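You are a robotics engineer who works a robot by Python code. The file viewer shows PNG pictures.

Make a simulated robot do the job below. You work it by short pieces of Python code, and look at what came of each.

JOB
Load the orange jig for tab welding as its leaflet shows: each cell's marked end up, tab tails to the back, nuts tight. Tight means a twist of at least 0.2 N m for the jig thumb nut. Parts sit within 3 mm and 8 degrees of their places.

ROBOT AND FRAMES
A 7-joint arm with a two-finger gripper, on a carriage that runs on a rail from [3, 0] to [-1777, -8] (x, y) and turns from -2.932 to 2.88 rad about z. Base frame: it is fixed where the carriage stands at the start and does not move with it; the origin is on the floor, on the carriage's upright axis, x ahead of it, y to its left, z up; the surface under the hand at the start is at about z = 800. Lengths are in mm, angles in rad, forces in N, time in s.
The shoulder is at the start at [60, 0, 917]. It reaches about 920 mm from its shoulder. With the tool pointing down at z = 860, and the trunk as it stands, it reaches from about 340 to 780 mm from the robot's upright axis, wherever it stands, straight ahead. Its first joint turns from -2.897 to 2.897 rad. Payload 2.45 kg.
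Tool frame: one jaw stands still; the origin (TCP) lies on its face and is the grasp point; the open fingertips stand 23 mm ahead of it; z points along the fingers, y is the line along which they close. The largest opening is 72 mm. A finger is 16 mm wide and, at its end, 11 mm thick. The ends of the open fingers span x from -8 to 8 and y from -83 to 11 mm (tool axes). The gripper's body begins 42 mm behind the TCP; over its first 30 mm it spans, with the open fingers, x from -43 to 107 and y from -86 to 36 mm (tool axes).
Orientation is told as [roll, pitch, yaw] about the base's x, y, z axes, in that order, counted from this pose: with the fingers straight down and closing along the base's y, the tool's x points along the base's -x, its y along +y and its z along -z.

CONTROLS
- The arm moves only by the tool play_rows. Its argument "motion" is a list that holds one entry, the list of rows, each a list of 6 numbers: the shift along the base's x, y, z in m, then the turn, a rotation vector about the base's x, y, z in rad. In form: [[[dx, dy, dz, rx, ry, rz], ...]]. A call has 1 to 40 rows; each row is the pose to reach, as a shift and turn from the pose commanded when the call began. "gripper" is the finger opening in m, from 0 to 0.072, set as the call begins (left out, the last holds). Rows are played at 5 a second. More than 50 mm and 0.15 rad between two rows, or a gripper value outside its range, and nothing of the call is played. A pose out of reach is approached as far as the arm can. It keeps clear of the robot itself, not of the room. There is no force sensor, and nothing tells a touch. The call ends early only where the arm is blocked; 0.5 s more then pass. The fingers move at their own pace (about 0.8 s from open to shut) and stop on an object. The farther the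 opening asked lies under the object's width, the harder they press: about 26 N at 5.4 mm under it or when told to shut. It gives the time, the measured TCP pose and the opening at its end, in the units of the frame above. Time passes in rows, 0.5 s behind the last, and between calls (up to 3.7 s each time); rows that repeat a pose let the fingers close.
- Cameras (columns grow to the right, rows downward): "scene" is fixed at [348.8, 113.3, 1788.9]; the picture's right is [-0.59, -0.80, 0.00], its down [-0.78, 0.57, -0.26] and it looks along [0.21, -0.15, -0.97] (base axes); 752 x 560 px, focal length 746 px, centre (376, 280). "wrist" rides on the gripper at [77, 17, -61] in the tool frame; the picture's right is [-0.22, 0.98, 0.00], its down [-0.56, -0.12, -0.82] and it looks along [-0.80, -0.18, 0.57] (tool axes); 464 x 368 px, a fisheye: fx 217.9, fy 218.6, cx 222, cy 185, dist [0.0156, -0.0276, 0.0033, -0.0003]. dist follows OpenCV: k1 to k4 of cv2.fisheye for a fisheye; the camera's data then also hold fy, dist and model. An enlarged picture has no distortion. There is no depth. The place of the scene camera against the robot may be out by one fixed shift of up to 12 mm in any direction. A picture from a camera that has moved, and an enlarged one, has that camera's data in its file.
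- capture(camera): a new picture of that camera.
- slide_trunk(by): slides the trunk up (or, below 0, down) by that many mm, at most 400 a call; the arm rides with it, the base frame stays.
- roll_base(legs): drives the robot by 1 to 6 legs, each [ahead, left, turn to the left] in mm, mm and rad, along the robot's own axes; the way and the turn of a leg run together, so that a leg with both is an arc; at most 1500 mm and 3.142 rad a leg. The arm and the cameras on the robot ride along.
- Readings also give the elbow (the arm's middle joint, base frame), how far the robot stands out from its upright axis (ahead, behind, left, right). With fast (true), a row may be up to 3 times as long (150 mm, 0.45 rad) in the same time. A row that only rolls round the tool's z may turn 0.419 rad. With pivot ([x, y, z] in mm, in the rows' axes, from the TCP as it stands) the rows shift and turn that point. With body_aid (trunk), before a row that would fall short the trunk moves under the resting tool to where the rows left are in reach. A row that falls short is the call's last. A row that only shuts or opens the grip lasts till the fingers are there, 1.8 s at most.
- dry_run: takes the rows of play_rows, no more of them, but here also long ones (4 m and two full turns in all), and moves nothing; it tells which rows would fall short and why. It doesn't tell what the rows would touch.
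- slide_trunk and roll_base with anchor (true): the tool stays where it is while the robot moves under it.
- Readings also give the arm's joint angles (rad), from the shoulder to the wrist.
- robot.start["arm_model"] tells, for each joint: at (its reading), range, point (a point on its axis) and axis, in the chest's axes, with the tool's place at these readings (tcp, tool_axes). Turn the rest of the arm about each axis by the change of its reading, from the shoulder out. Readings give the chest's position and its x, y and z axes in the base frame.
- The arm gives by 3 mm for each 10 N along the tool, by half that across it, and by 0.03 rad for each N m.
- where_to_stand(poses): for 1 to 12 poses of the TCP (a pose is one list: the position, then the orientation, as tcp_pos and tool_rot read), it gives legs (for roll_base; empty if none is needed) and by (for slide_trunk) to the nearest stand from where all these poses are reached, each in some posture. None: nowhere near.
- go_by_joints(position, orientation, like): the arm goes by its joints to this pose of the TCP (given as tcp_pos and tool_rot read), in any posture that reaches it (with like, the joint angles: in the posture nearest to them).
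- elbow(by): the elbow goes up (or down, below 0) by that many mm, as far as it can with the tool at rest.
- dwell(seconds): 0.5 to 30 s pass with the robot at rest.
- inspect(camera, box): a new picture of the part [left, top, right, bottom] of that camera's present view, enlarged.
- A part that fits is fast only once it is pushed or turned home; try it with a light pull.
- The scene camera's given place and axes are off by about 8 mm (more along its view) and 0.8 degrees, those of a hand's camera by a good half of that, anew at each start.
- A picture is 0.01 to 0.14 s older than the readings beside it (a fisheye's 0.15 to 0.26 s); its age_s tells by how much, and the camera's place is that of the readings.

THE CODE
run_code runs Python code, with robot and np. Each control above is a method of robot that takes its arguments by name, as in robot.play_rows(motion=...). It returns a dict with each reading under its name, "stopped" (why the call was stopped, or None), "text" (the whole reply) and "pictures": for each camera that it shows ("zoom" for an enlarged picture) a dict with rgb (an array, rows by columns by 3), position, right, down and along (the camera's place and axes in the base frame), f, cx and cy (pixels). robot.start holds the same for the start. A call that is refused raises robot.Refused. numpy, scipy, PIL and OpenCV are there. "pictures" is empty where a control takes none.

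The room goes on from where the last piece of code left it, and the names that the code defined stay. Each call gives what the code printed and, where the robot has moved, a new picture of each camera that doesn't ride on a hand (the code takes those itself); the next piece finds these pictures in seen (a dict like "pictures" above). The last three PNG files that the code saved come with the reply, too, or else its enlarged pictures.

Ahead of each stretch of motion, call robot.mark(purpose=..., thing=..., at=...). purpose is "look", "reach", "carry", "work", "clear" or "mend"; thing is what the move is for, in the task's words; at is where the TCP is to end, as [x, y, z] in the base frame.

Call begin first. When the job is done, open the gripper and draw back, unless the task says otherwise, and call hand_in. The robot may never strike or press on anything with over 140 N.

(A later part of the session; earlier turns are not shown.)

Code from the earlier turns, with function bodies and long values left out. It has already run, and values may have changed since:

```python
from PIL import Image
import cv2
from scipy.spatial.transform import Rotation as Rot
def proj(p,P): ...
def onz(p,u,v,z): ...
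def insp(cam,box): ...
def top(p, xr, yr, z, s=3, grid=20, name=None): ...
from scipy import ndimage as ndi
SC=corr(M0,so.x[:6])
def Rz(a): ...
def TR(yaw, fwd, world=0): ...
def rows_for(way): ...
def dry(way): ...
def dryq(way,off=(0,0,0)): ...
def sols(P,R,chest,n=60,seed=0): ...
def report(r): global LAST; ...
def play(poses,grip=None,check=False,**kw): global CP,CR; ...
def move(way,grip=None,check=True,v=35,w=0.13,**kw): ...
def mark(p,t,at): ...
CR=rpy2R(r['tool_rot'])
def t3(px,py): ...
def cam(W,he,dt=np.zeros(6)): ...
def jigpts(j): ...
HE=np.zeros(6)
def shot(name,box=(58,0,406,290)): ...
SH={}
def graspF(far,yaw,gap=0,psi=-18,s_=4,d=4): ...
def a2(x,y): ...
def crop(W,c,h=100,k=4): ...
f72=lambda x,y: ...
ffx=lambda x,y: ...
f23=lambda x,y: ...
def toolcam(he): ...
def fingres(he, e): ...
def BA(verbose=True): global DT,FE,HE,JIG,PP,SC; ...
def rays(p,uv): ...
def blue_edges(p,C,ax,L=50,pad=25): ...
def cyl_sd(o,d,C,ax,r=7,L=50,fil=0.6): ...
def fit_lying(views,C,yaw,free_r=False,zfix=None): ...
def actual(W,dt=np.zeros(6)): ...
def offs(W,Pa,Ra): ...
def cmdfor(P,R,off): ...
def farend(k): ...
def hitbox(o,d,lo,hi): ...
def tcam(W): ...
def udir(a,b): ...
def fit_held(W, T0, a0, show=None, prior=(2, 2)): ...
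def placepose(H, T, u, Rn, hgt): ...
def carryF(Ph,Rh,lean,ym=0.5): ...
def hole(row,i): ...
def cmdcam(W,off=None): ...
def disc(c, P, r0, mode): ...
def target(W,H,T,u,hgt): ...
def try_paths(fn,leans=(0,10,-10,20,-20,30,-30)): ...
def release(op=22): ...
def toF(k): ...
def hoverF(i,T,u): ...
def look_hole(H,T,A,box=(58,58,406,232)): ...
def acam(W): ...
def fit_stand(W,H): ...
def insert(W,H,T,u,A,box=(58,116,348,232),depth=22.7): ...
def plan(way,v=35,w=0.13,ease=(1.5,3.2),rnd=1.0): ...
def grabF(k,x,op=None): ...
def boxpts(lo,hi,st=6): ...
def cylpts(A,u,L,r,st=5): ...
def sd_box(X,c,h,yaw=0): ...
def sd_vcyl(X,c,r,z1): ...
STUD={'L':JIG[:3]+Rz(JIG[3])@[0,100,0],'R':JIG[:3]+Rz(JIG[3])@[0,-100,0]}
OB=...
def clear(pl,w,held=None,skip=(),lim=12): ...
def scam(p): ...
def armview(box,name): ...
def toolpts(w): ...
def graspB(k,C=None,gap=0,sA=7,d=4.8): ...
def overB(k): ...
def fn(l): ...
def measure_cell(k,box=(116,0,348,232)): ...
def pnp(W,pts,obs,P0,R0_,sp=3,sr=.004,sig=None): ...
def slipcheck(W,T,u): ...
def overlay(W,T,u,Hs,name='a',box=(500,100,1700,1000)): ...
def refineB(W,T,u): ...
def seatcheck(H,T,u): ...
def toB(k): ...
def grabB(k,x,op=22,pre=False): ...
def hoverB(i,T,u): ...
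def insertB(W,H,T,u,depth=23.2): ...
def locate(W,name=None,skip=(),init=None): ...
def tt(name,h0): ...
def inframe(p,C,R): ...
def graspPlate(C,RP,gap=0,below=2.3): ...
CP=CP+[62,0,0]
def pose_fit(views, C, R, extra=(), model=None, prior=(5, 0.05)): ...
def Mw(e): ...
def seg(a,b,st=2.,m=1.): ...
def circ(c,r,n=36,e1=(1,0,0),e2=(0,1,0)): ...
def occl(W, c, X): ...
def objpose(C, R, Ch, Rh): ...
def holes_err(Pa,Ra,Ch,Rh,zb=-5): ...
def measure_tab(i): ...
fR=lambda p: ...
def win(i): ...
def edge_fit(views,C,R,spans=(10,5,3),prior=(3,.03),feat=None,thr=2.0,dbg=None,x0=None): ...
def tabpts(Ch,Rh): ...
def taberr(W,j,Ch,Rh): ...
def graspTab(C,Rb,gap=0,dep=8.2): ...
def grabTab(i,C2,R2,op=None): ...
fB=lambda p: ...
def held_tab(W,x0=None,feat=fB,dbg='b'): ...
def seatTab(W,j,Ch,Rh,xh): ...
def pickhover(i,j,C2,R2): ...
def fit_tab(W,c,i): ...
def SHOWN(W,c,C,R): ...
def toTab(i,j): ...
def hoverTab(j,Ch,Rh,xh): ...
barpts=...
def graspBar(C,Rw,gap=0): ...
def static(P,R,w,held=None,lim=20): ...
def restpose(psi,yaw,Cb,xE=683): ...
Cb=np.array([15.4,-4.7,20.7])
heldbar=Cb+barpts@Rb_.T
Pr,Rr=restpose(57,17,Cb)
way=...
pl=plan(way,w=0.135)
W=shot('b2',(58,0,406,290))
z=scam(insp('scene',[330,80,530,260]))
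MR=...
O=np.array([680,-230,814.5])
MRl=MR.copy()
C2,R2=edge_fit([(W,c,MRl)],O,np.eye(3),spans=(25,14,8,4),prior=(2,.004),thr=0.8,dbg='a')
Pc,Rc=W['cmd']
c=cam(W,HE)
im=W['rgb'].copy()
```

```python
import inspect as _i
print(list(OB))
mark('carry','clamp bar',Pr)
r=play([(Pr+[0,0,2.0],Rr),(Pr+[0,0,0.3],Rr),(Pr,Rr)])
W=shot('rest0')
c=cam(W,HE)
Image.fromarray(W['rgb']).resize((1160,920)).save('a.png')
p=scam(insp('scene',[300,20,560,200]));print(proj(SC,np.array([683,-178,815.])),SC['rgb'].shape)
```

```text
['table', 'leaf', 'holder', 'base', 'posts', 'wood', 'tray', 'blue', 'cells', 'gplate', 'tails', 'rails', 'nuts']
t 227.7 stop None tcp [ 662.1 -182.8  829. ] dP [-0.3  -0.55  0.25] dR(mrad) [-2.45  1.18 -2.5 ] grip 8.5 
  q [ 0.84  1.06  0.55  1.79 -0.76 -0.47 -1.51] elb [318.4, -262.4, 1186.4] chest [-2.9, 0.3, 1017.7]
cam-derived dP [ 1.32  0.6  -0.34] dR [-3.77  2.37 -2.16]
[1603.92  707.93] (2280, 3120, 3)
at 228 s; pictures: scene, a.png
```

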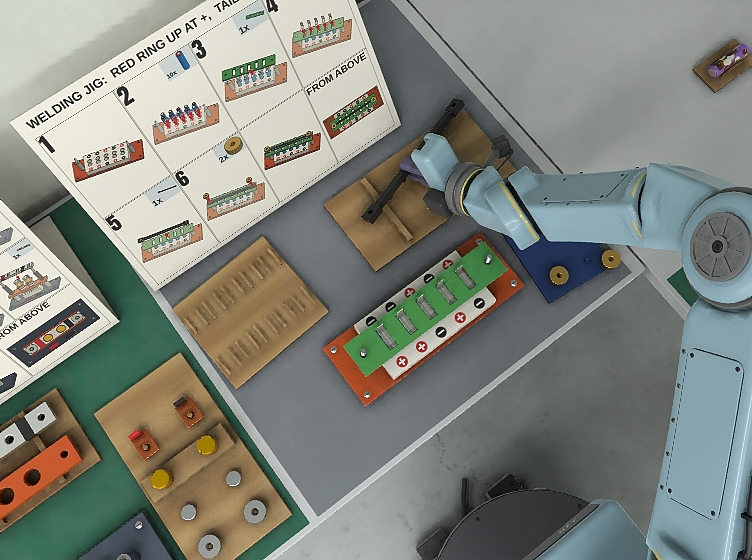

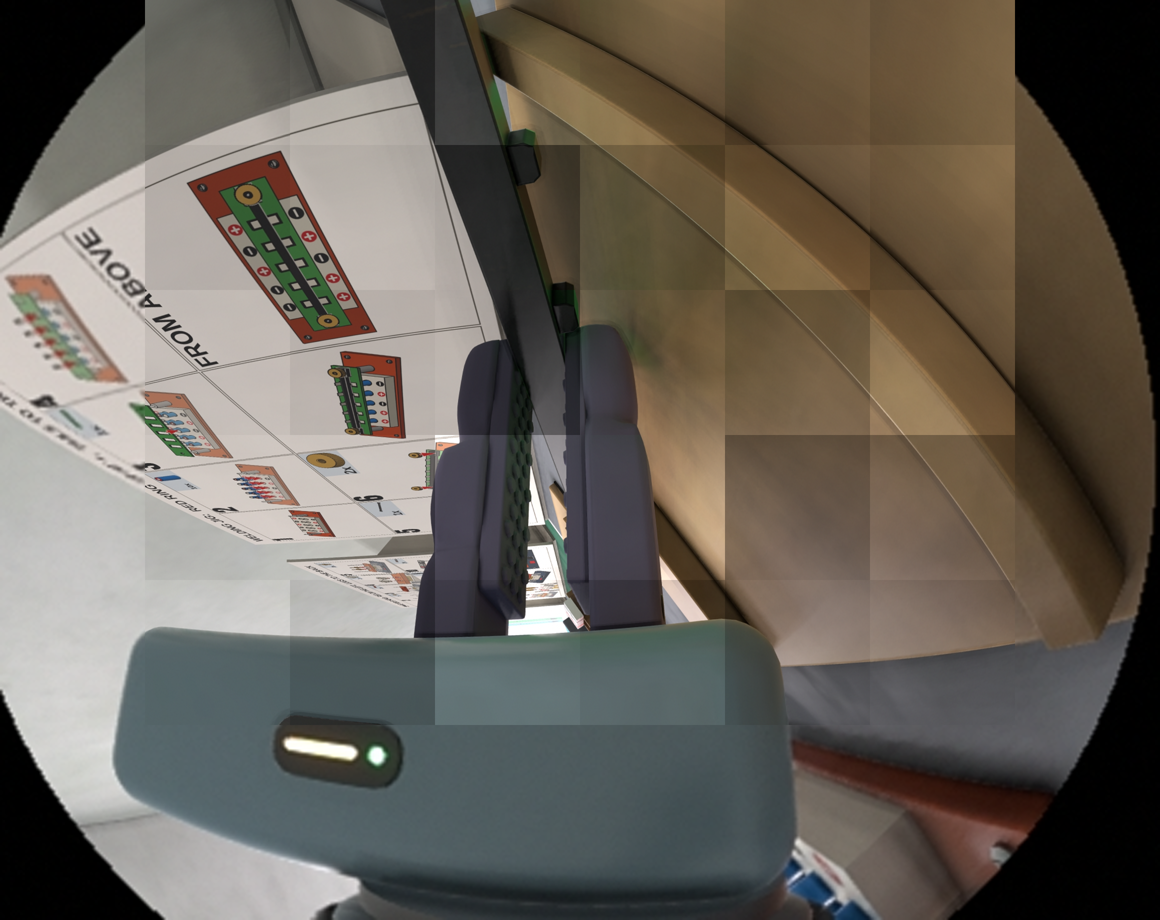

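```python
Image.fromarray(W['rgb'][0:400,800:1300]).resize((1250,1000),Image.BICUBIC).save('a.png')
p=scam(insp('scene',[340,85,490,235]));Image.fromarray(p['rgb']).save('b.png')
print(SH.keys())
```

```text
dict_keys(['W2', 'G0', 'H0', 'H1', 'H2', 'cF1', 'gF1', 'h', 's', 'cF2', 'gF2', 'cF3', 'gF3', 'cF4', 'gF4', 'cB0', 'gB0', 'cB1', 'gB1', 'cB2', 'gB2', 'cB3', 'gB3', 'cB4', 'gB4', 'P0', 'P1', 'P2', 'P3', 'P4', 't', 'tg', 'th', 'ts', 'b0', 'b1', 'b2', 'rest0'])
at 228 s; pictures: a.png, b.png
```

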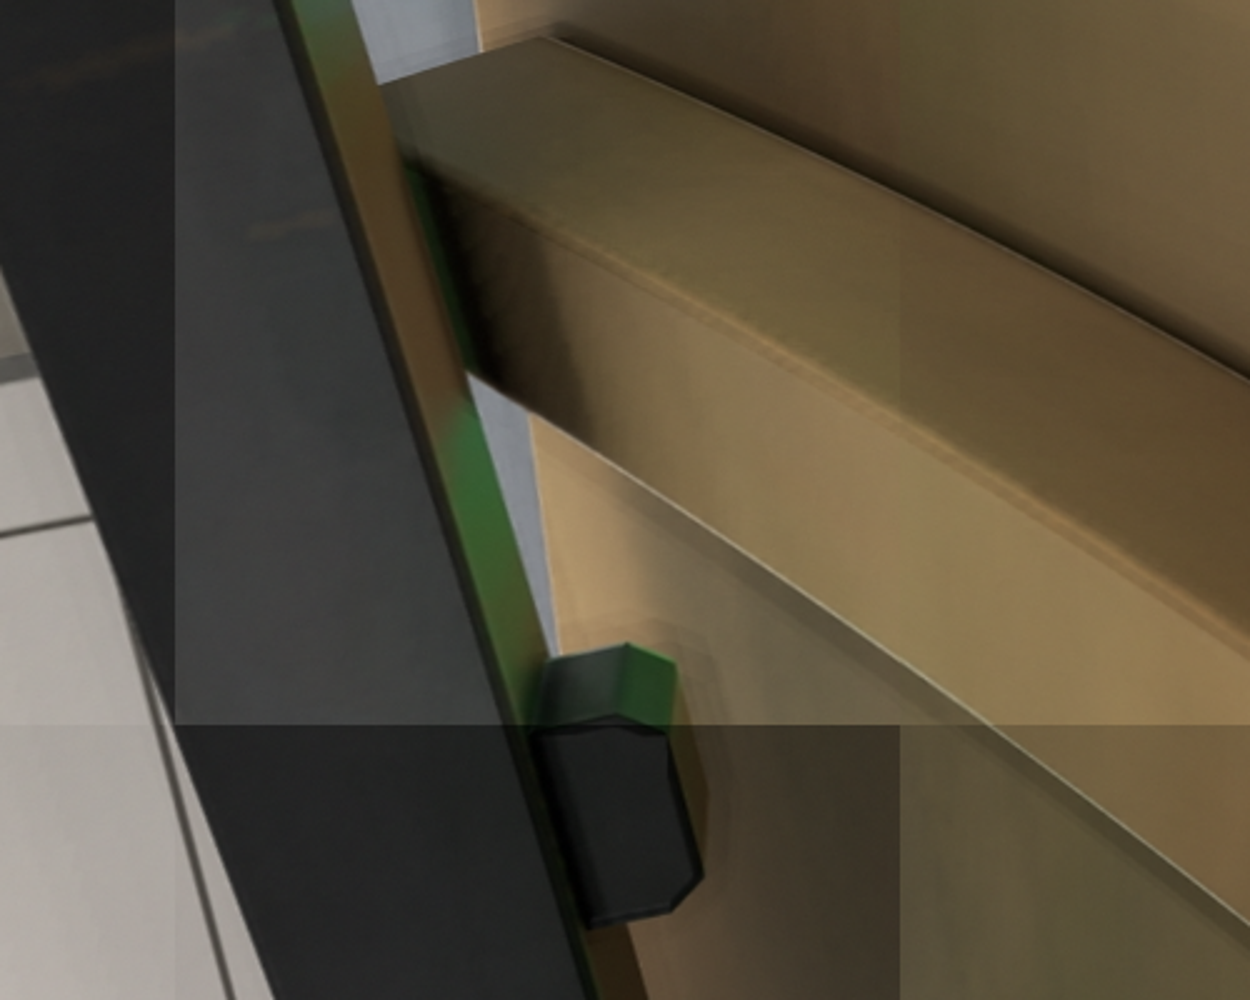

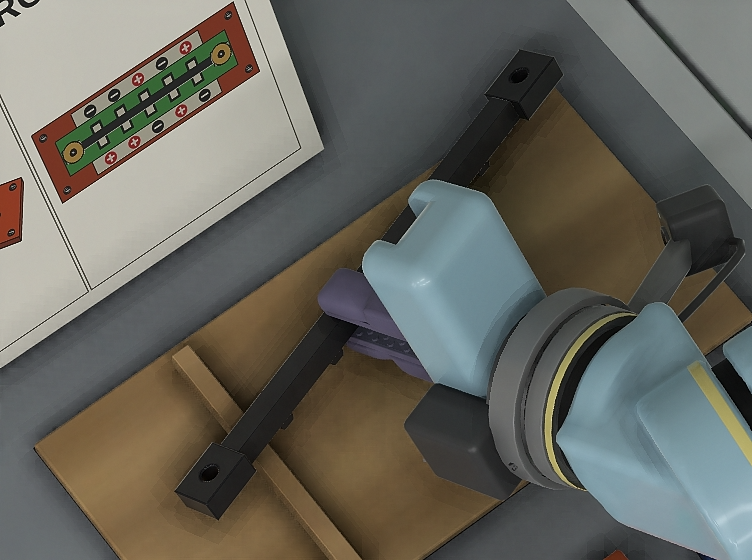

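```python
ims=[]
for n in ['b2','rest0']:
    Wx=SH[n];c=cmdcam(Wx);print(n,Wx['cmd'][0],c['position'])
    im=top(c,(585,720),(-255,-220),814.5,s=8,grid=5)
    ims.append(np.clip(im.astype(float)*1.6,0,255).astype(np.uint8))
im=top(SC,(585,720),(-255,-220),814.5,s=8,grid=5);ims.append(im)
Image.fromarray(np.hstack(ims)).save('a.png')
```

```text
b2 [ 662.4  -182.25  833.75] [ 628.48 -276.48  855.17]
rest0 [ 662.4  -182.25  828.75] [ 628.48 -276.48  850.17]
at 228 s; pictures: a.png
```

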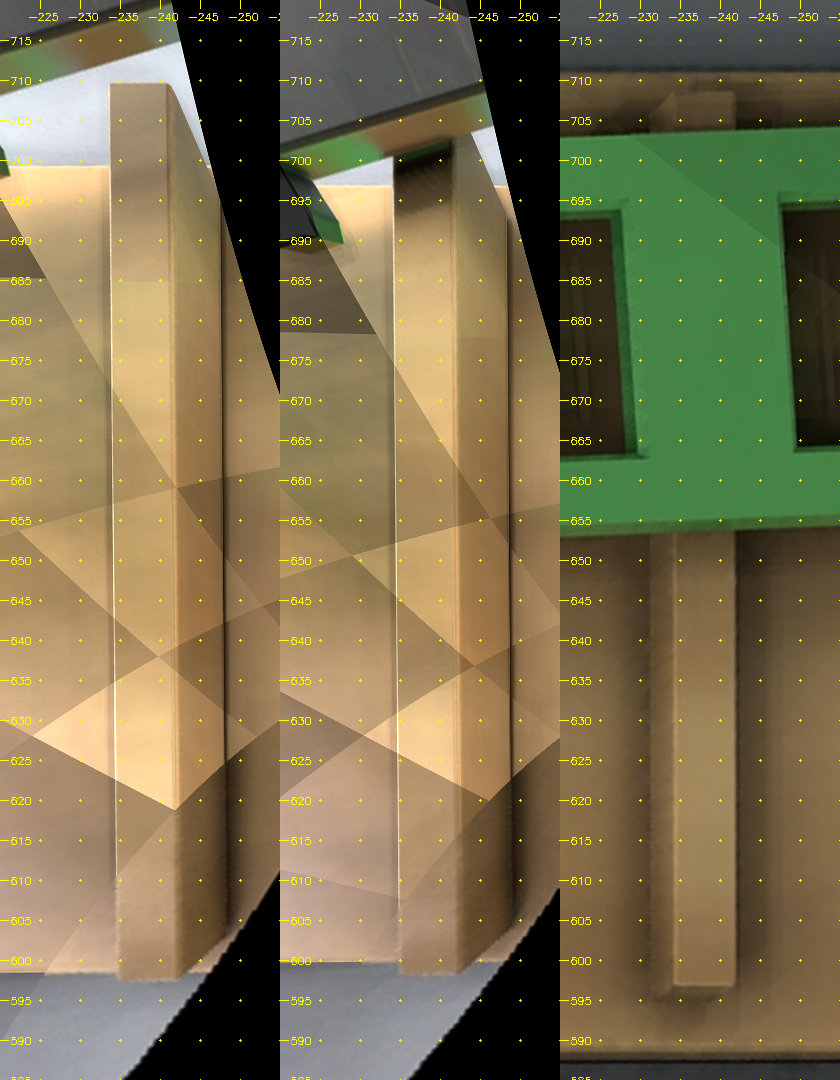

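```python
P1=Pr+[0,0,-1.3]
mark('carry','clamp bar',P1)
play([(P1,Rr)])
back=-Rz(17)@np.array([1.,0,0])
P2=P1+back*20
mark('clear','clamp bar',P2)
play([(P1,Rr)],grip=22)
W=shot('rest1',box=(116,0,290,174))
Image.fromarray(W['rgb'][0:900,700:1500]).save('a.png')
p=scam(insp('scene',[340,85,490,235]));Image.fromarray(p['rgb']).save('b.png')
```

```text
t 228.0 stop None tcp [ 662.  -182.8  828.8] dP [-0.4  -0.55  1.35] dR(mrad) [-1.95 -3.9  -2.5 ] grip 8.5 
  q [ 0.84  1.06  0.55  1.79 -0.76 -0.48 -1.51] elb [319.4, -263.1, 1185.8] chest [-2.9, 0.4, 1017.7]
t 228.6 stop None tcp [ 661.8 -182.9  827.1] dP [-0.6  -0.65 -0.35] dR(mrad) [-2.04 -7.06 -4.49] grip 21.9 
  q [ 0.84  1.07  0.55  1.79 -0.76 -0.49 -1.51] elb [322.2, -260.2, 1185.6] chest [-2.9, 0.3, 1017.6]
cam-derived dP [ 0.18 -1.54 -0.36] dR [-0.38 -5.28 -2.36]
at 229 s; pictures: scene, a.png, b.png
```

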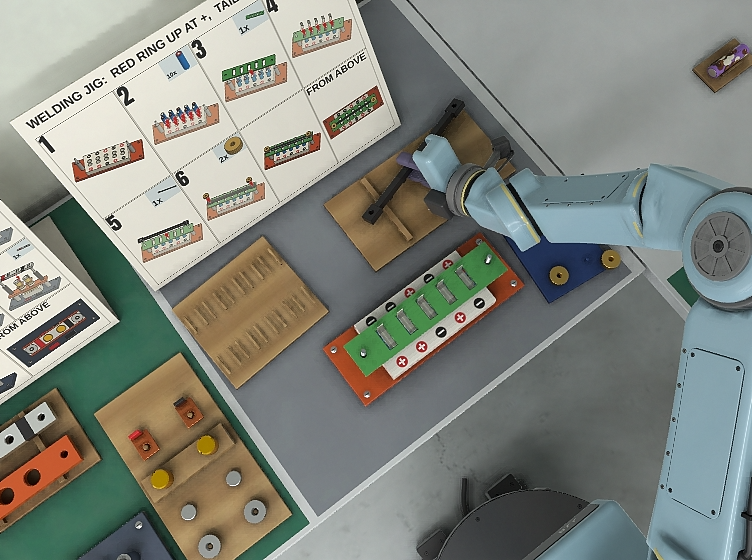

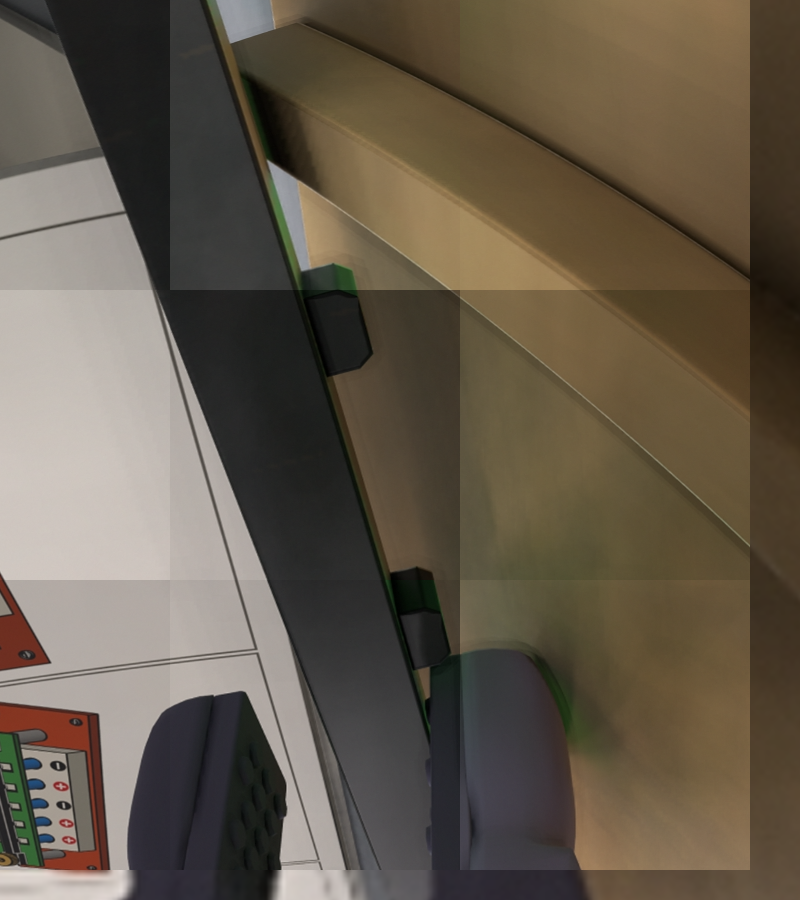

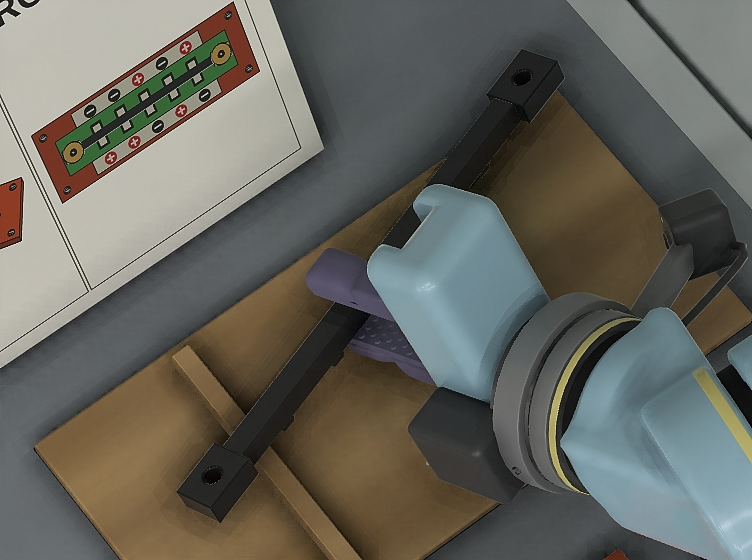

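```python
Cw=Pr+Rr@Cb
E0=Pr+Rr@np.array([Cb[0],Cb[1]+5,Cb[2]+5])
Cflat=E0+back*6.0;Cflat[2]=819.5
print(Cw,E0,Cflat)
def barob(C,yaw):
    Rw=Rz(yaw)
    def f(Y):
        L=np.abs((Y-C)@Rw)
        d1=np.linalg.norm(np.maximum(L-[5,112,5],0),axis=1)
        L2=L.copy();L2[:,1]=np.abs(L[:,1]-100)
        d2=np.linalg.norm(np.maximum(L2-[9,12,5],0),axis=1)
        return np.minimum(d1,d2)
    return f
OB['bar']=barob(Cflat,17)
Rg=TR(90,0,17)
def topgrasp(C,yaw,gap,z): 
    P=C+Rz(yaw)@[-5-gap,16,0];P[2]=z;return P
Ph=topgrasp(Cflat,17,3,858)
def tipP(T,R): return np.array(T)-R@[0,0,23]
T0=P1+Rr@[0,0,23]
way=[(P1+back*11,Rr,3.5),(P1+back*18+[0,0,1],Rr,7),
     (tipP(T0+back*22+[0,0,14],TR(90,45,17)),TR(90,45,17),15),
     (tipP(T0+back*19+[0,0,25],TR(90,22,17)),TR(90,22,17),15),(Ph,Rg,15)]
pl=plan(way);print(dryq(pl),Ph);_=clear(pl,22)
_=clear(pl[4:],22) if False else None
for P,R in pl: print(np.round(P+R@[0,0,23],1),[round(float(OB['bar'](toolpts(22)['fing']@R.T+P).min()),1)])
```

```text
[ 685.95 -191.15  821.42] [ 687.36 -190.72  814.5 ] [ 681.62 -192.47  819.5 ]
every row is in reach [ 669.29 -179.51  858.  ]
clearance {('fing', 'table'): (5.5, 2), ('fing', 'wood'): (0.8, 2), ('fing', 'bar'): (0.0, 0), ('body', 'rails'): (2.3, 2), ('wrist', 'gplate'): (10.4, 3)} rows 15
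[ 679.8 -176.9  814.9] [0.0]
[ 676.8 -177.9  814.9] [0.0]
[ 673.5 -178.9  814.9] [0.0]
[ 669.3 -180.1  815.2] [3.2]
[ 665.  -181.5  817.9] [7.7]
[ 661.7 -182.5  823.4] [11.2]
[ 660.8 -182.7  829.2] [13.0]
[ 661.3 -182.6  833.2] [14.5]
[ 662.1 -182.3  836.6] [16.1]
[ 663.4 -181.9  838.2] [16.6]
[ 665.3 -181.1  837.6] [15.0]
[ 667.4 -180.3  836.1] [12.6]
[ 668.7 -179.7  835.3] [11.4]
[ 669.2 -179.5  835. ] [11.0]
[ 669.3 -179.5  835. ] [10.9]
at 229 s; pictures: scene
```

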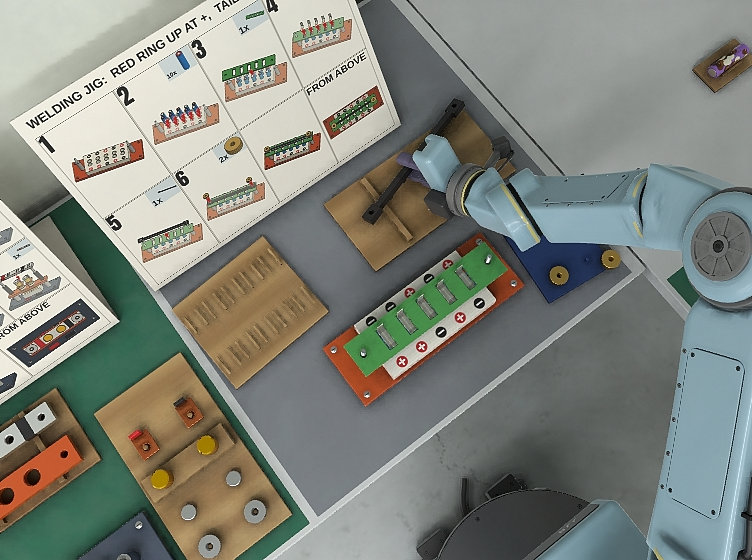

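```python
way[0]=(P1+back*11+[0,0,0.8],Rr,3.5);way[1]=(P1+back*18+[0,0,2],Rr,7)
pl=plan(way)
mark('clear','clamp bar',pl[4][0])
play(pl[:5])
mark('reach','clamp bar',topgrasp(Cflat,17,1,839.8))
play(pl[5:]+[pl[-1]][:0])
W=shot('b3')
Image.fromarray(W['rgb']).resize((1160,920)).save('a.png')
p=scam(insp('scene',[340,85,490,235]));Image.fromarray(p['rgb']).save('b.png')
```

```text
t 230.2 stop None tcp [ 647.3 -187.1  831.4] dP [ 0.32 -0.14 -0.4 ] dR(mrad) [-1.58 -1.68 -6.5 ] grip 21.9 
  q [ 0.85  1.03  0.53  1.83 -0.77 -0.46 -1.5 ] elb [315.9, -262.8, 1197.2] chest [-2.8, 0.2, 1017.6]
t 232.8 stop None tcp [ 668.9 -181.6  857.3] dP [-0.39 -2.09 -0.7 ] dR(mrad) [-8.53  0.52  1.49] grip 21.9 
  q [ 0.62  1.09  0.69  1.25 -1.05  1.22 -2.05] elb [375.3, -200.2, 1174.3] chest [-2.8, 0.2, 1017.6]
cam-derived dP [ 0.31 -1.38 -1.11] dR [-6.58  0.72 -0.  ]
at 233 s; pictures: scene, a.png, b.png
```

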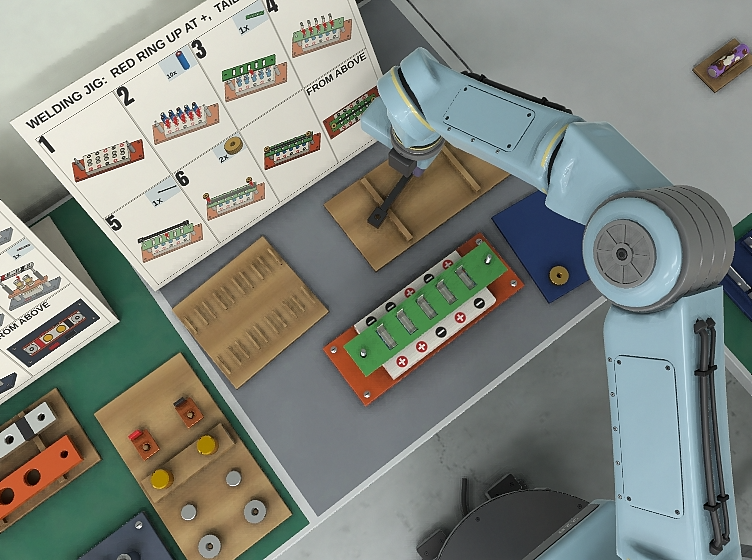

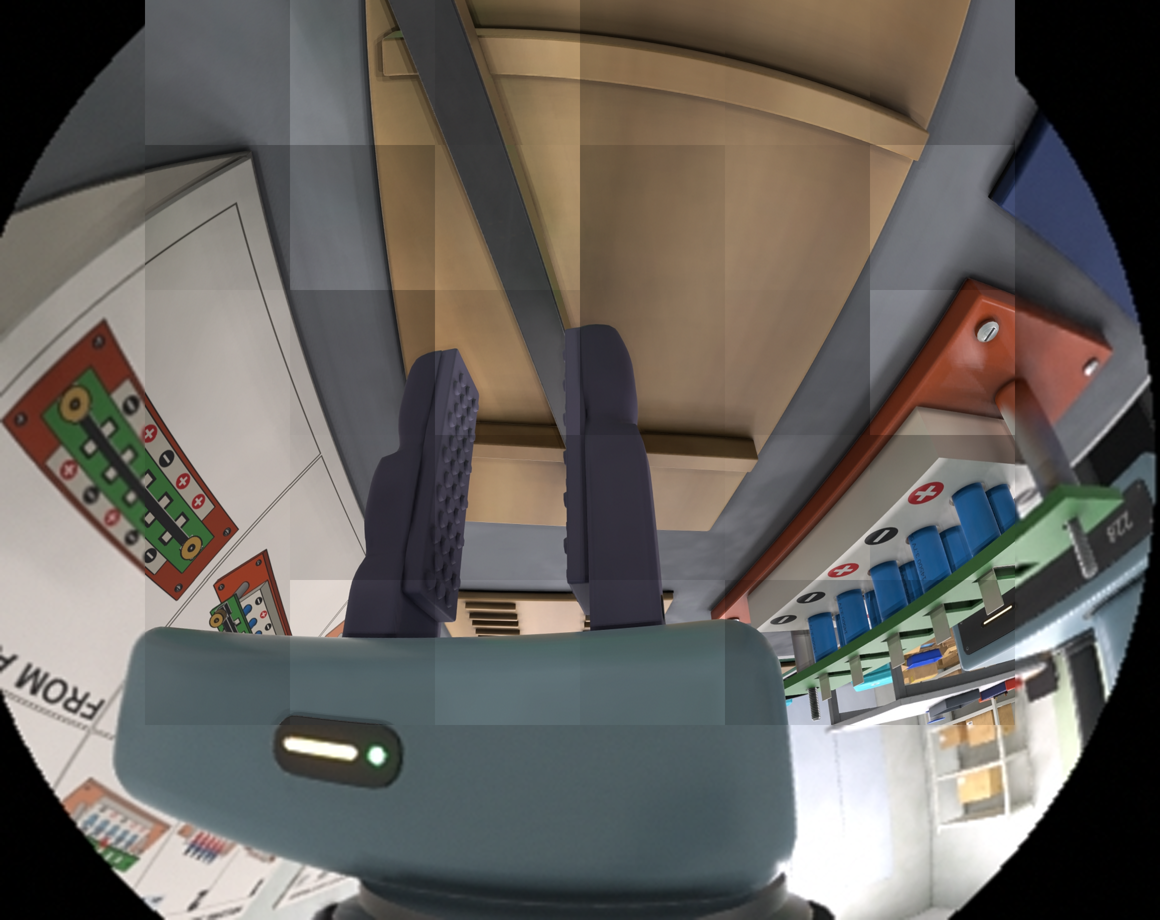

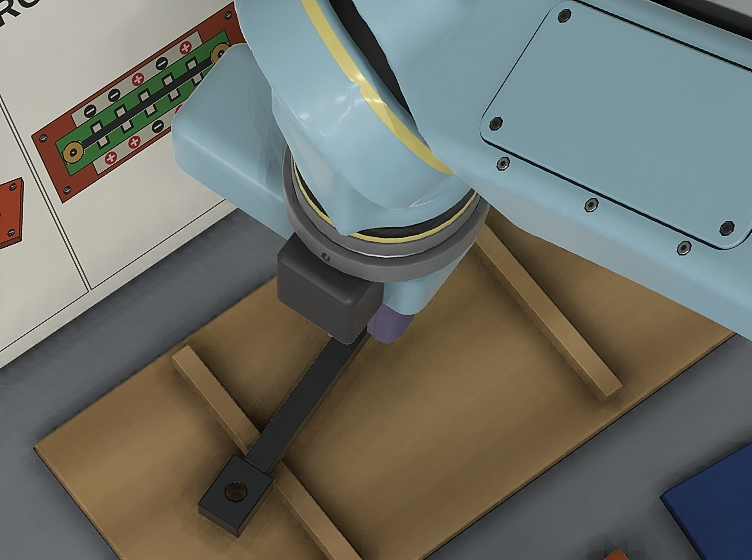

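```python
c=cmdcam(W)
a=top(c,(590,730),(-270,-60),824.5,s=4,grid=10)
a2_=top(c,(590,730),(-270,-60),814.5,s=4,grid=10)
b=top(p,(590,730),(-270,-60),824.5,s=4,grid=10)
br=lambda im,g=1.6:np.clip(im.astype(float)*g,0,255).astype(np.uint8)
Image.fromarray(np.vstack([br(a),br(b)])).save('a.png')
Image.fromarray(br(a2_)).save('b.png')
```

```text
at 233 s; pictures: a.png, b.png
```

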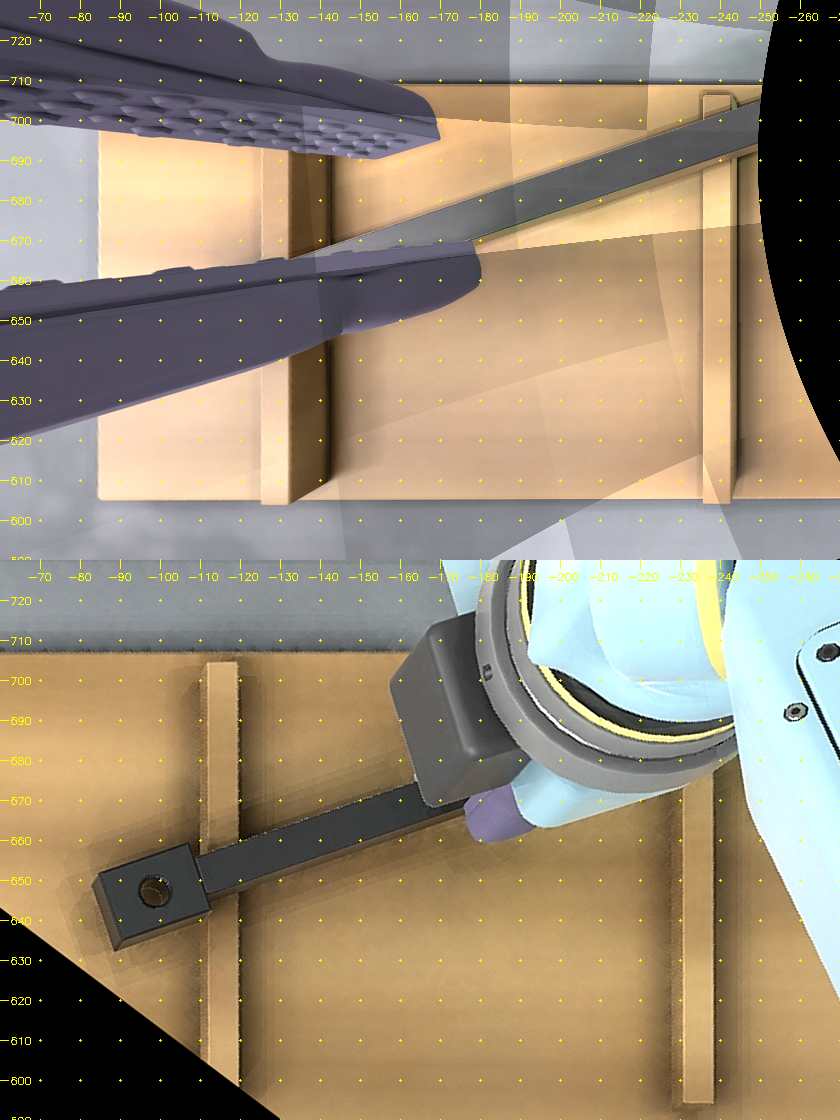

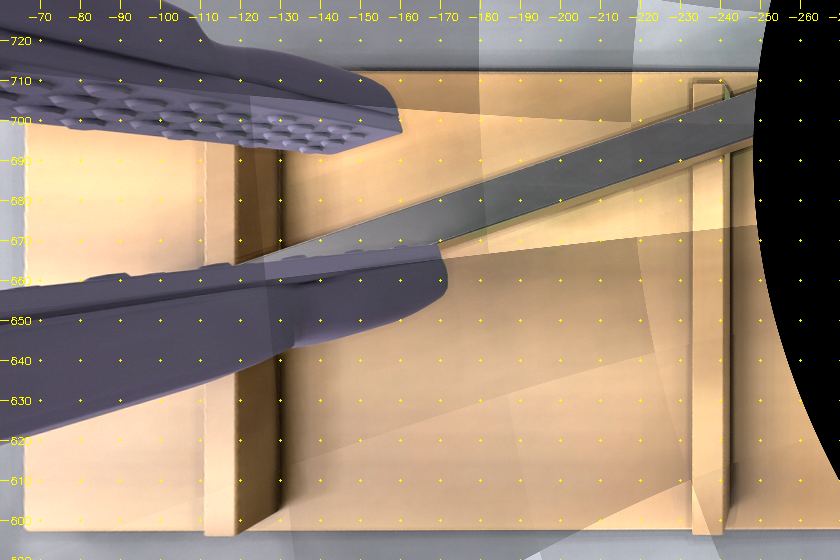

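```python
def crop(c,P,z,h=8,s=20,g=1.5): return br(top(c,(P[0]-h,P[0]+h),(P[1]-h,P[1]+h),z,s=s,grid=4),g)
row1=[crop(c,P,814.5) for P in[(708,-238),(597,-238),(597,-116)]]
row2=[crop(SC,P,814.5) for P in[(708,-238),(597,-238),(597,-118)]]
row3=[crop(p,(708,-118),814.5),crop(p,(597,-238),814.5),crop(p,(648,-98),824.5)]
Image.fromarray(np.vstack([np.hstack(r) for r in(row1,row2,row3)])).save('a.png')
```

```text
at 233 s; pictures: a.png
```

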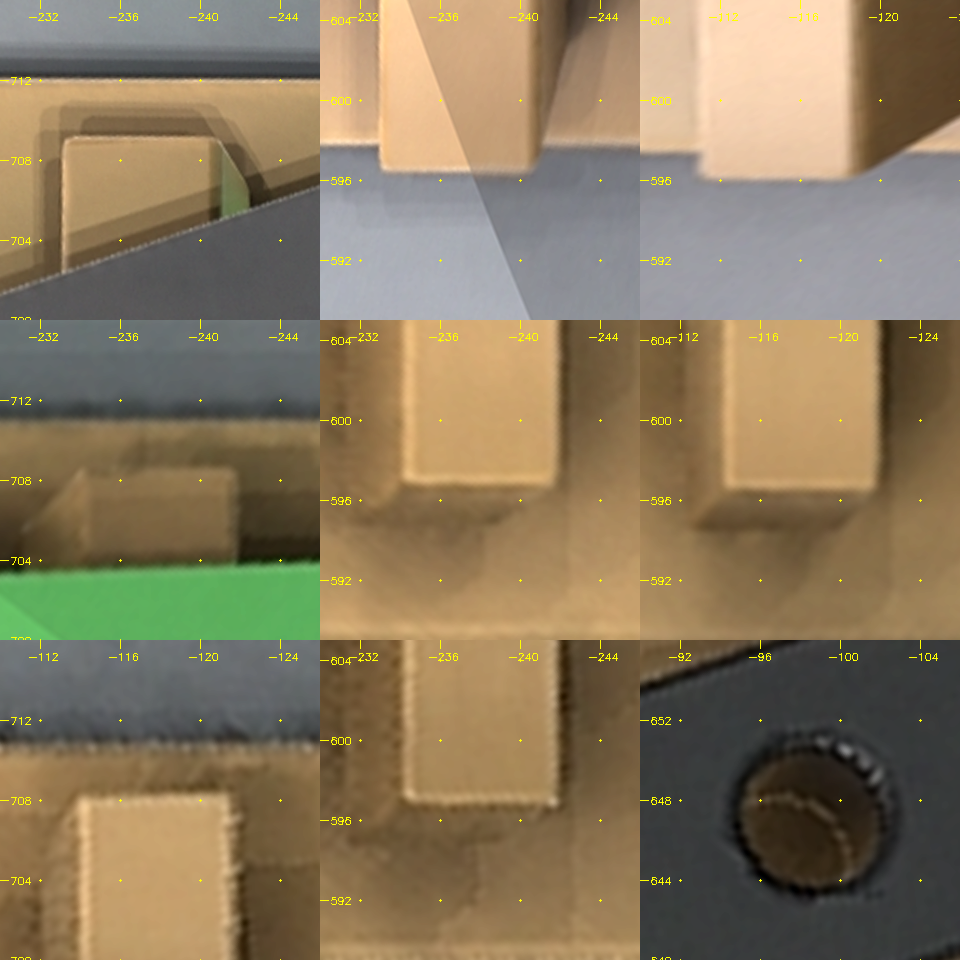

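```python
ref=np.array([[708.6,-237.9,814.5],[596.7,-238.0,814.5],[596.5,-118.1,814.5]])
app=np.array([[709.15,-237.0,814.5],[596.5,-236.95,814.5],[596.15,-114.85,814.5]])
Pa,Ra,e,sd=pnp(W,ref,proj(c,app),*W['cmd'],sig=np.array([2.5,2.5,1.5]))
print(Pa-CP,1000*Rot.from_matrix(Ra@CR.T).as_rotvec(),e,sd)
W['act']=(Pa,Ra);ca=acam(W)
# bar edges in the frame of the bar
C0=np.array([678.4,-193.8,0]);Rw=Rz(18)
ci=inframe(ca,C0,Rw);si=inframe(p,C0,Rw)
Image.fromarray(np.vstack([br(top(ci,(-15,15),(-70,115),824.5,s=7,grid=5)),br(top(si,(-15,15),(-70,115),824.5,s=7,grid=5))])).save('a.png')
for cc,ys in((ci,(-55,-40,-20,0,10,30,40)),(si,(40,50,60,70,80))):
  for y in ys:
    xs=np.arange(-9,9,.05);X=np.stack([xs,np.full_like(xs,y),np.full_like(xs,824.5)],1)
    g=np.mean([cv2.remap(cc['rgb'],*[proj(cc,X+[0,d,0])[None,:,k].astype(np.float32) for k in(0,1)],cv2.INTER_LINEAR)[0].astype(float) for d in(-1,0,1)],0)
    v=(g[:,0]-g[:,2])/(g.sum(1)+10);d=ndi.gaussian_filter1d(v,3,order=1)
    print(y,round(xs[d.argmin()],2),round(xs[d.argmax()],2))
```

```text
[-0.6  -0.59 -1.09] [-5.52 -0.46  2.8 ] [[-0.88 -0.07]
 [-0.4   1.21]
 [ 0.65 -0.61]] [0.28 0.25 0.36 0.   0.   0.  ]
-55 -2.95 7.05
-40 -3.15 6.85
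-20 -3.5 6.45
0 -3.85 6.15
10 -3.95 6.0
30 -5.4 5.7
40 -4.6 5.55
40 -4.0 5.25
50 -4.2 5.8
60 -4.35 5.6
70 -4.5 5.35
80 -4.75 4.65
at 233 s; pictures: a.png
```

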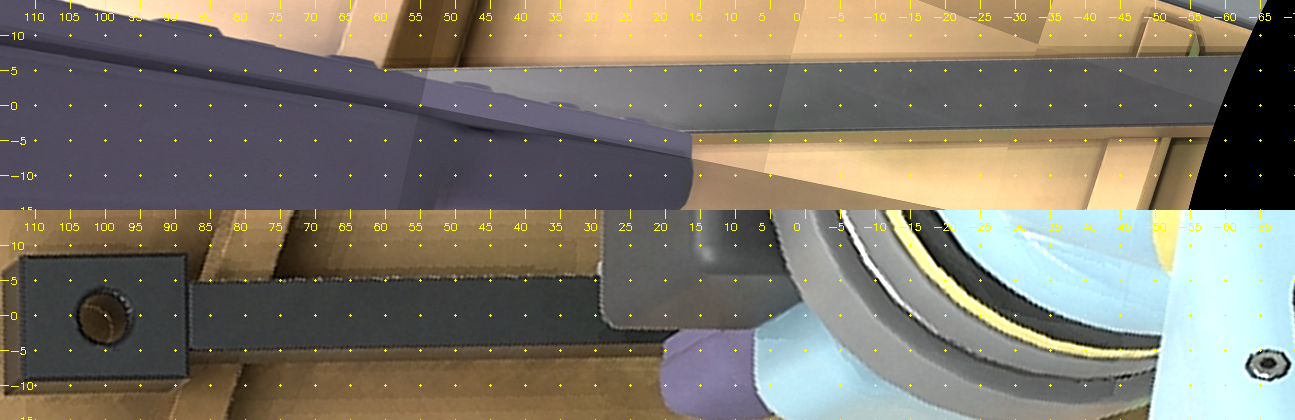

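```python
Cbar=C0+Rw@[1.15,0,0];Cbar[2]=819.5;ybar=18.9
off=offs(W,Pa,Ra)
Pg=topgrasp(Cbar,ybar,0.9,840.3);Rg=TR(90,0,ybar)
Pc,Rc=cmdfor(Pg,Rg,(off[0],Rot.from_rotvec(0.6*Rot.from_matrix(off[1]).as_rotvec()).as_matrix()))
print(Pg,Pc)
mark('reach','clamp bar',Pc)
Pm=Pc.copy();Pm[2]=851
pl=plan([(Pm,Rc,10),(Pc,Rc,8)],ease=(1,2.2));print(len(pl))
play(pl)
play([(Pc,Rc),(Pc,Rc)],grip=0)
W=shot('b4')
Image.fromarray(W['rgb']).resize((1160,920)).save('a.png')
p=scam(insp('scene',[340,85,490,235]));Image.fromarray(p['rgb']).save('b.png')
```

```text
[ 668.73 -180.22  840.3 ] [ 669.33 -179.63  841.39]
4
t 234.1 stop None tcp [ 670.  -181.6  839.8] dP [ 0.67 -1.97 -1.59] dR(mrad) [-6.13 -4.41  2.01] grip 21.9 
  q [ 0.63  1.11  0.68  1.26 -1.06  1.19 -2.06] elb [379.1, -198.8, 1170.1] chest [-2.7, 0.2, 1017.6]
t 235.0 stop None tcp [ 670.2 -181.6  839.8] dP [ 0.87 -1.97 -1.59] dR(mrad) [-7.07 -4.73  2.01] grip 8.8 
  q [ 0.63  1.11  0.68  1.26 -1.06  1.19 -2.06] elb [379.1, -198.8, 1170.1] chest [-2.7, 0.2, 1017.6]
cam-derived dP [ 0.56 -0.55 -2.06] dR [-3.99 -2.29  0.18]
at 235 s; pictures: scene, a.png, b.png
```

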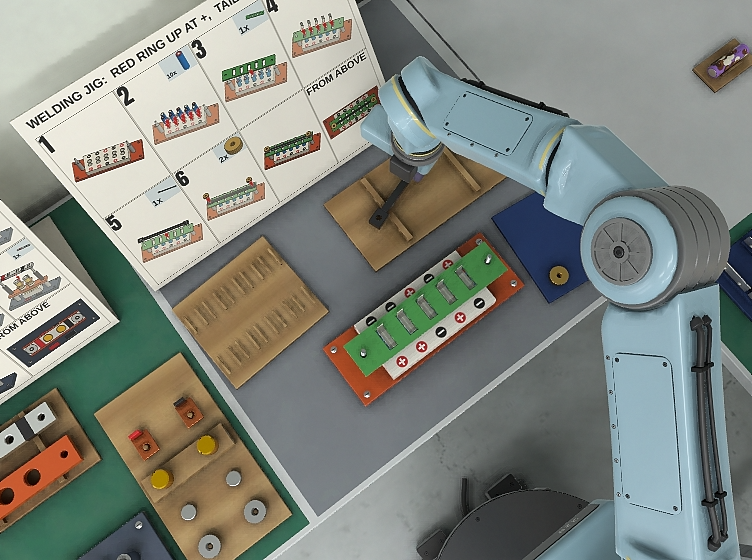

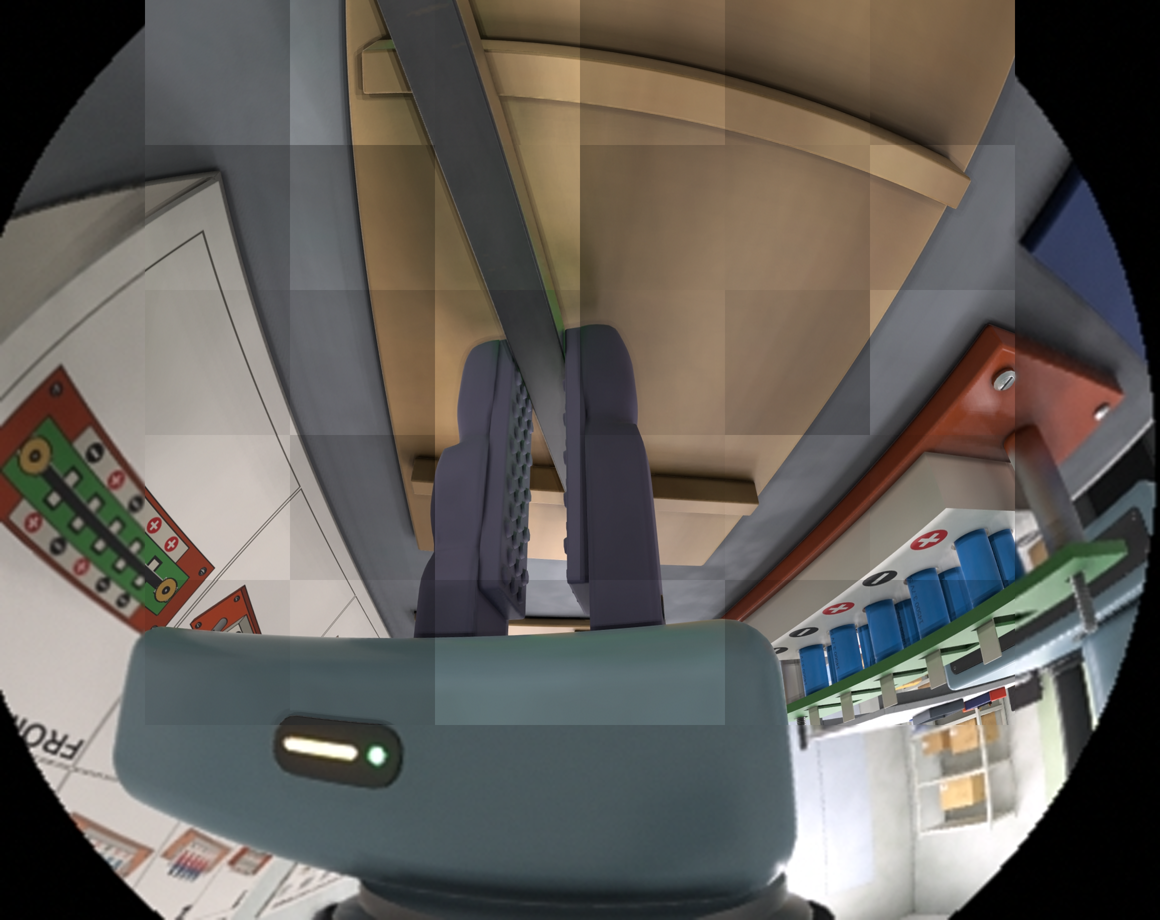

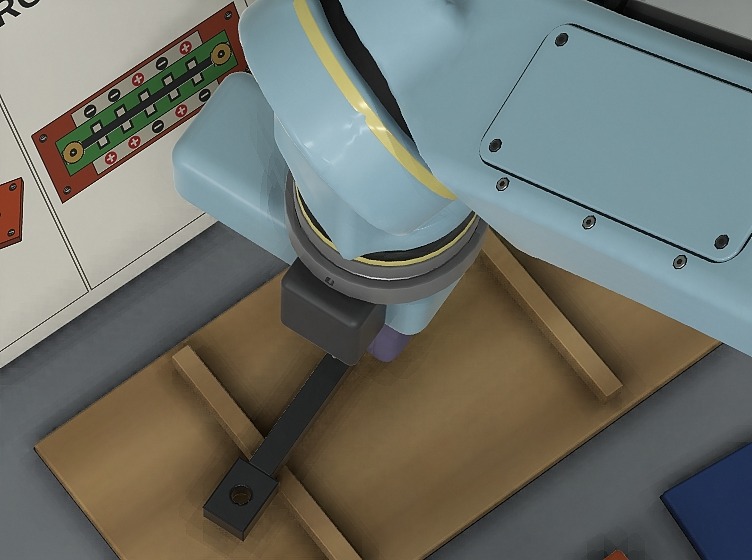

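```python
c=cmdcam(W)
row1=[crop(c,P,814.5) for P in[(708,-238),(597,-238),(597,-116)]]
row2=[crop(c,(708,-116),814.5),crop(p,(646,-98),824.5),crop(p,(646,-98),824.5,h=16,s=10)]
Image.fromarray(np.vstack([np.hstack(r) for r in(row1,row2)])).save('a.png')
```

```text
at 235 s; pictures: a.png
```

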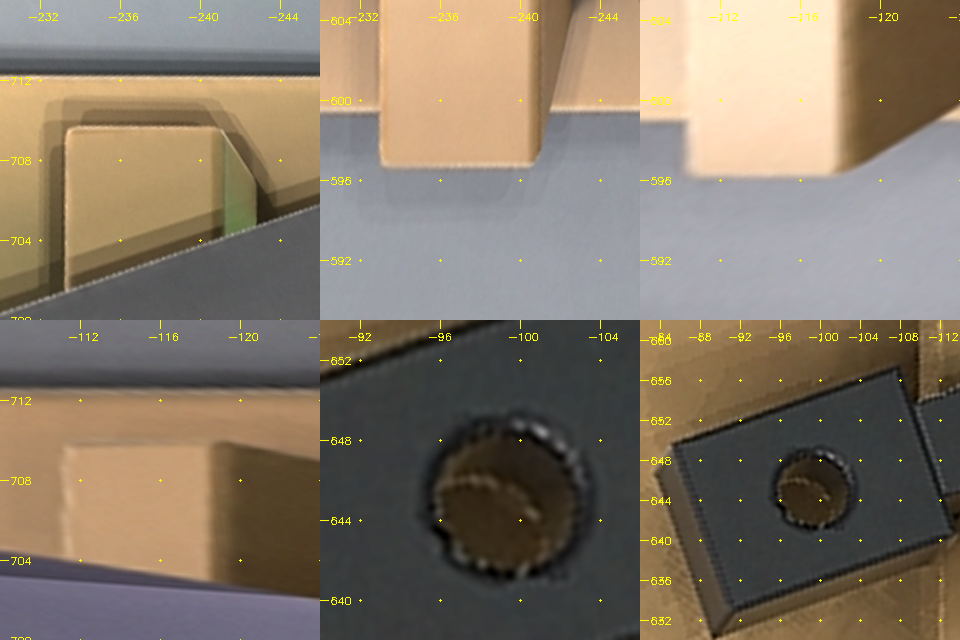

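```python
ref=np.array([[708.6,-237.9,814.5],[596.7,-238.0,814.5],[596.5,-118.1,814.5],[708.3,-117.7,814.5]])
app=np.array([[709.7,-237.2,814.5],[596.7,-237.0,814.5],[596.25,-114.15,814.5],[709.9,-114.9,814.5]])
Pa,Ra,e,sd=pnp(W,ref,proj(c,app),*W['cmd'],sig=np.array([2.5,2.5,1.5,1.5]))
print(Pa,Pa-CP,1000*Rot.from_matrix(Ra@CR.T).as_rotvec(),e,sd)
W['act']=(Pa,Ra);ca=acam(W)
def baredges(cc,ys,z):
  out=[]
  for y in ys:
    xs=np.arange(-9,9,.05);X=np.stack([xs,np.full_like(xs,y),np.full_like(xs,z)],1)
    g=np.mean([cv2.remap(cc['rgb'],*[proj(cc,X+[0,d,0])[None,:,k].astype(np.float32) for k in(0,1)],cv2.INTER_LINEAR)[0].astype(float) for d in(-1,0,1)],0)
    v=(g[:,0]-g[:,2])/(g.sum(1)+10);d=ndi.gaussian_filter1d(v,3,order=1)
    out.append((y,xs[d.argmin()],xs[d.argmax()]))
  return np.array(out)
Rw=Rz(18.9)
print(baredges(inframe(ca,C0,Rw),(-55,-40,-30,-20,-10,0),824.5));print(baredges(inframe(p,C0,Rw),(40,50,60,70),824.5))
hole=np.array([645.15,-99.35,824.5]);print(Rw.T@(hole-C0))
```

```text
[ 668.17 -180.16  840.27] [-1.16 -0.53 -1.12] [-5.51 -2.85  2.88] [[-0.44  0.51]
 [-0.31  1.31]
 [ 1.21 -0.9 ]
 [-0.65 -0.1 ]] [0.18 0.19 0.22 0.   0.   0.  ]
[[-55.    -5.35   4.65]
 [-40.    -5.35   4.6 ]
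 [-30.    -5.4    4.55]
 [-20.    -5.5    4.5 ]
 [-10.    -5.55   4.45]
 [  0.    -5.5    4.4 ]]
[[40.   -5.35  3.9 ]
 [50.   -5.4   4.5 ]
 [60.   -5.5   4.5 ]
 [70.   -5.55  4.35]]
[ -0.86 100.13 824.5 ]
at 235 s; pictures: none, as the robot has not moved
```

```python
Cbw=C0+Rw@[-0.55,0.13,0];Cbw[2]=819.5;Rbw=Rz(19.05)
Cb2=Ra.T@(Cbw-Pa);Rb2=Ra.T@Rbw;print(Cb2,np.round(Rb2,4))
heldbar2=barpts@Rb2.T+Cb2
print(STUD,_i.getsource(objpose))
SL,SR=[np.array(s,float) for s in (STUD.values() if isinstance(STUD,dict) else STUD)]
mid=(SL+SR)/2;yaw_s=np.degrees(np.arctan2(-(SL-SR)[0],(SL-SR)[1]));print(mid,yaw_s)
def barpose(ztop,d=(0,0),dy=0):
    Rw_=Rz(yaw_s+dy);R=Rw_@Rb2.T;C=np.array([mid[0]+d[0],mid[1]+d[1],ztop-5]);return C-R@Cb2,R
OB.pop('bar',None)
OB['studs']=lambda Y:np.min([np.hypot(np.maximum(np.linalg.norm(Y[:,:2]-s[:2],axis=1)-3,0),np.maximum(Y[:,2]-884.5,0)) for s in(SL,SR)],0)
Ph,Rh=barpose(899)
Ph=Ph+[0.3,0.3,0.7]
way=[(CP+[-2,0,25],CR,14),(CP+[-35,22,80],TR(90,0,14),35),(Ph+[45,-22,20],TR(90,0,3),35),(Ph+[5,-2,11],Rh,30),(Ph,Rh,10)]
pl=plan(way);print(dryq(pl),Ph);_=clear(pl,10,held=heldbar2)
```

```text
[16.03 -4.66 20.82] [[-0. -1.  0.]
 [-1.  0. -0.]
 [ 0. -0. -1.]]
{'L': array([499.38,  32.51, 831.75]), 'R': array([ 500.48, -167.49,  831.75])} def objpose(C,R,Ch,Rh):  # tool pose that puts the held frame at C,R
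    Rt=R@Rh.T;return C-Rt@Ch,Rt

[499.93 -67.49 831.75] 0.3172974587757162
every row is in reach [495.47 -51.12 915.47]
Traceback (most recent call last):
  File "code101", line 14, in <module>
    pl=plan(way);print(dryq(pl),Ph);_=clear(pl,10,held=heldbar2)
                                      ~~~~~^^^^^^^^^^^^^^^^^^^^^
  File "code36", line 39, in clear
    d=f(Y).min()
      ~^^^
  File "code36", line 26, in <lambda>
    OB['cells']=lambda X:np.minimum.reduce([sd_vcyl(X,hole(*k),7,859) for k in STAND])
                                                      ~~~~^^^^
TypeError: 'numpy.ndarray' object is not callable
at 235 s; pictures: scene
```

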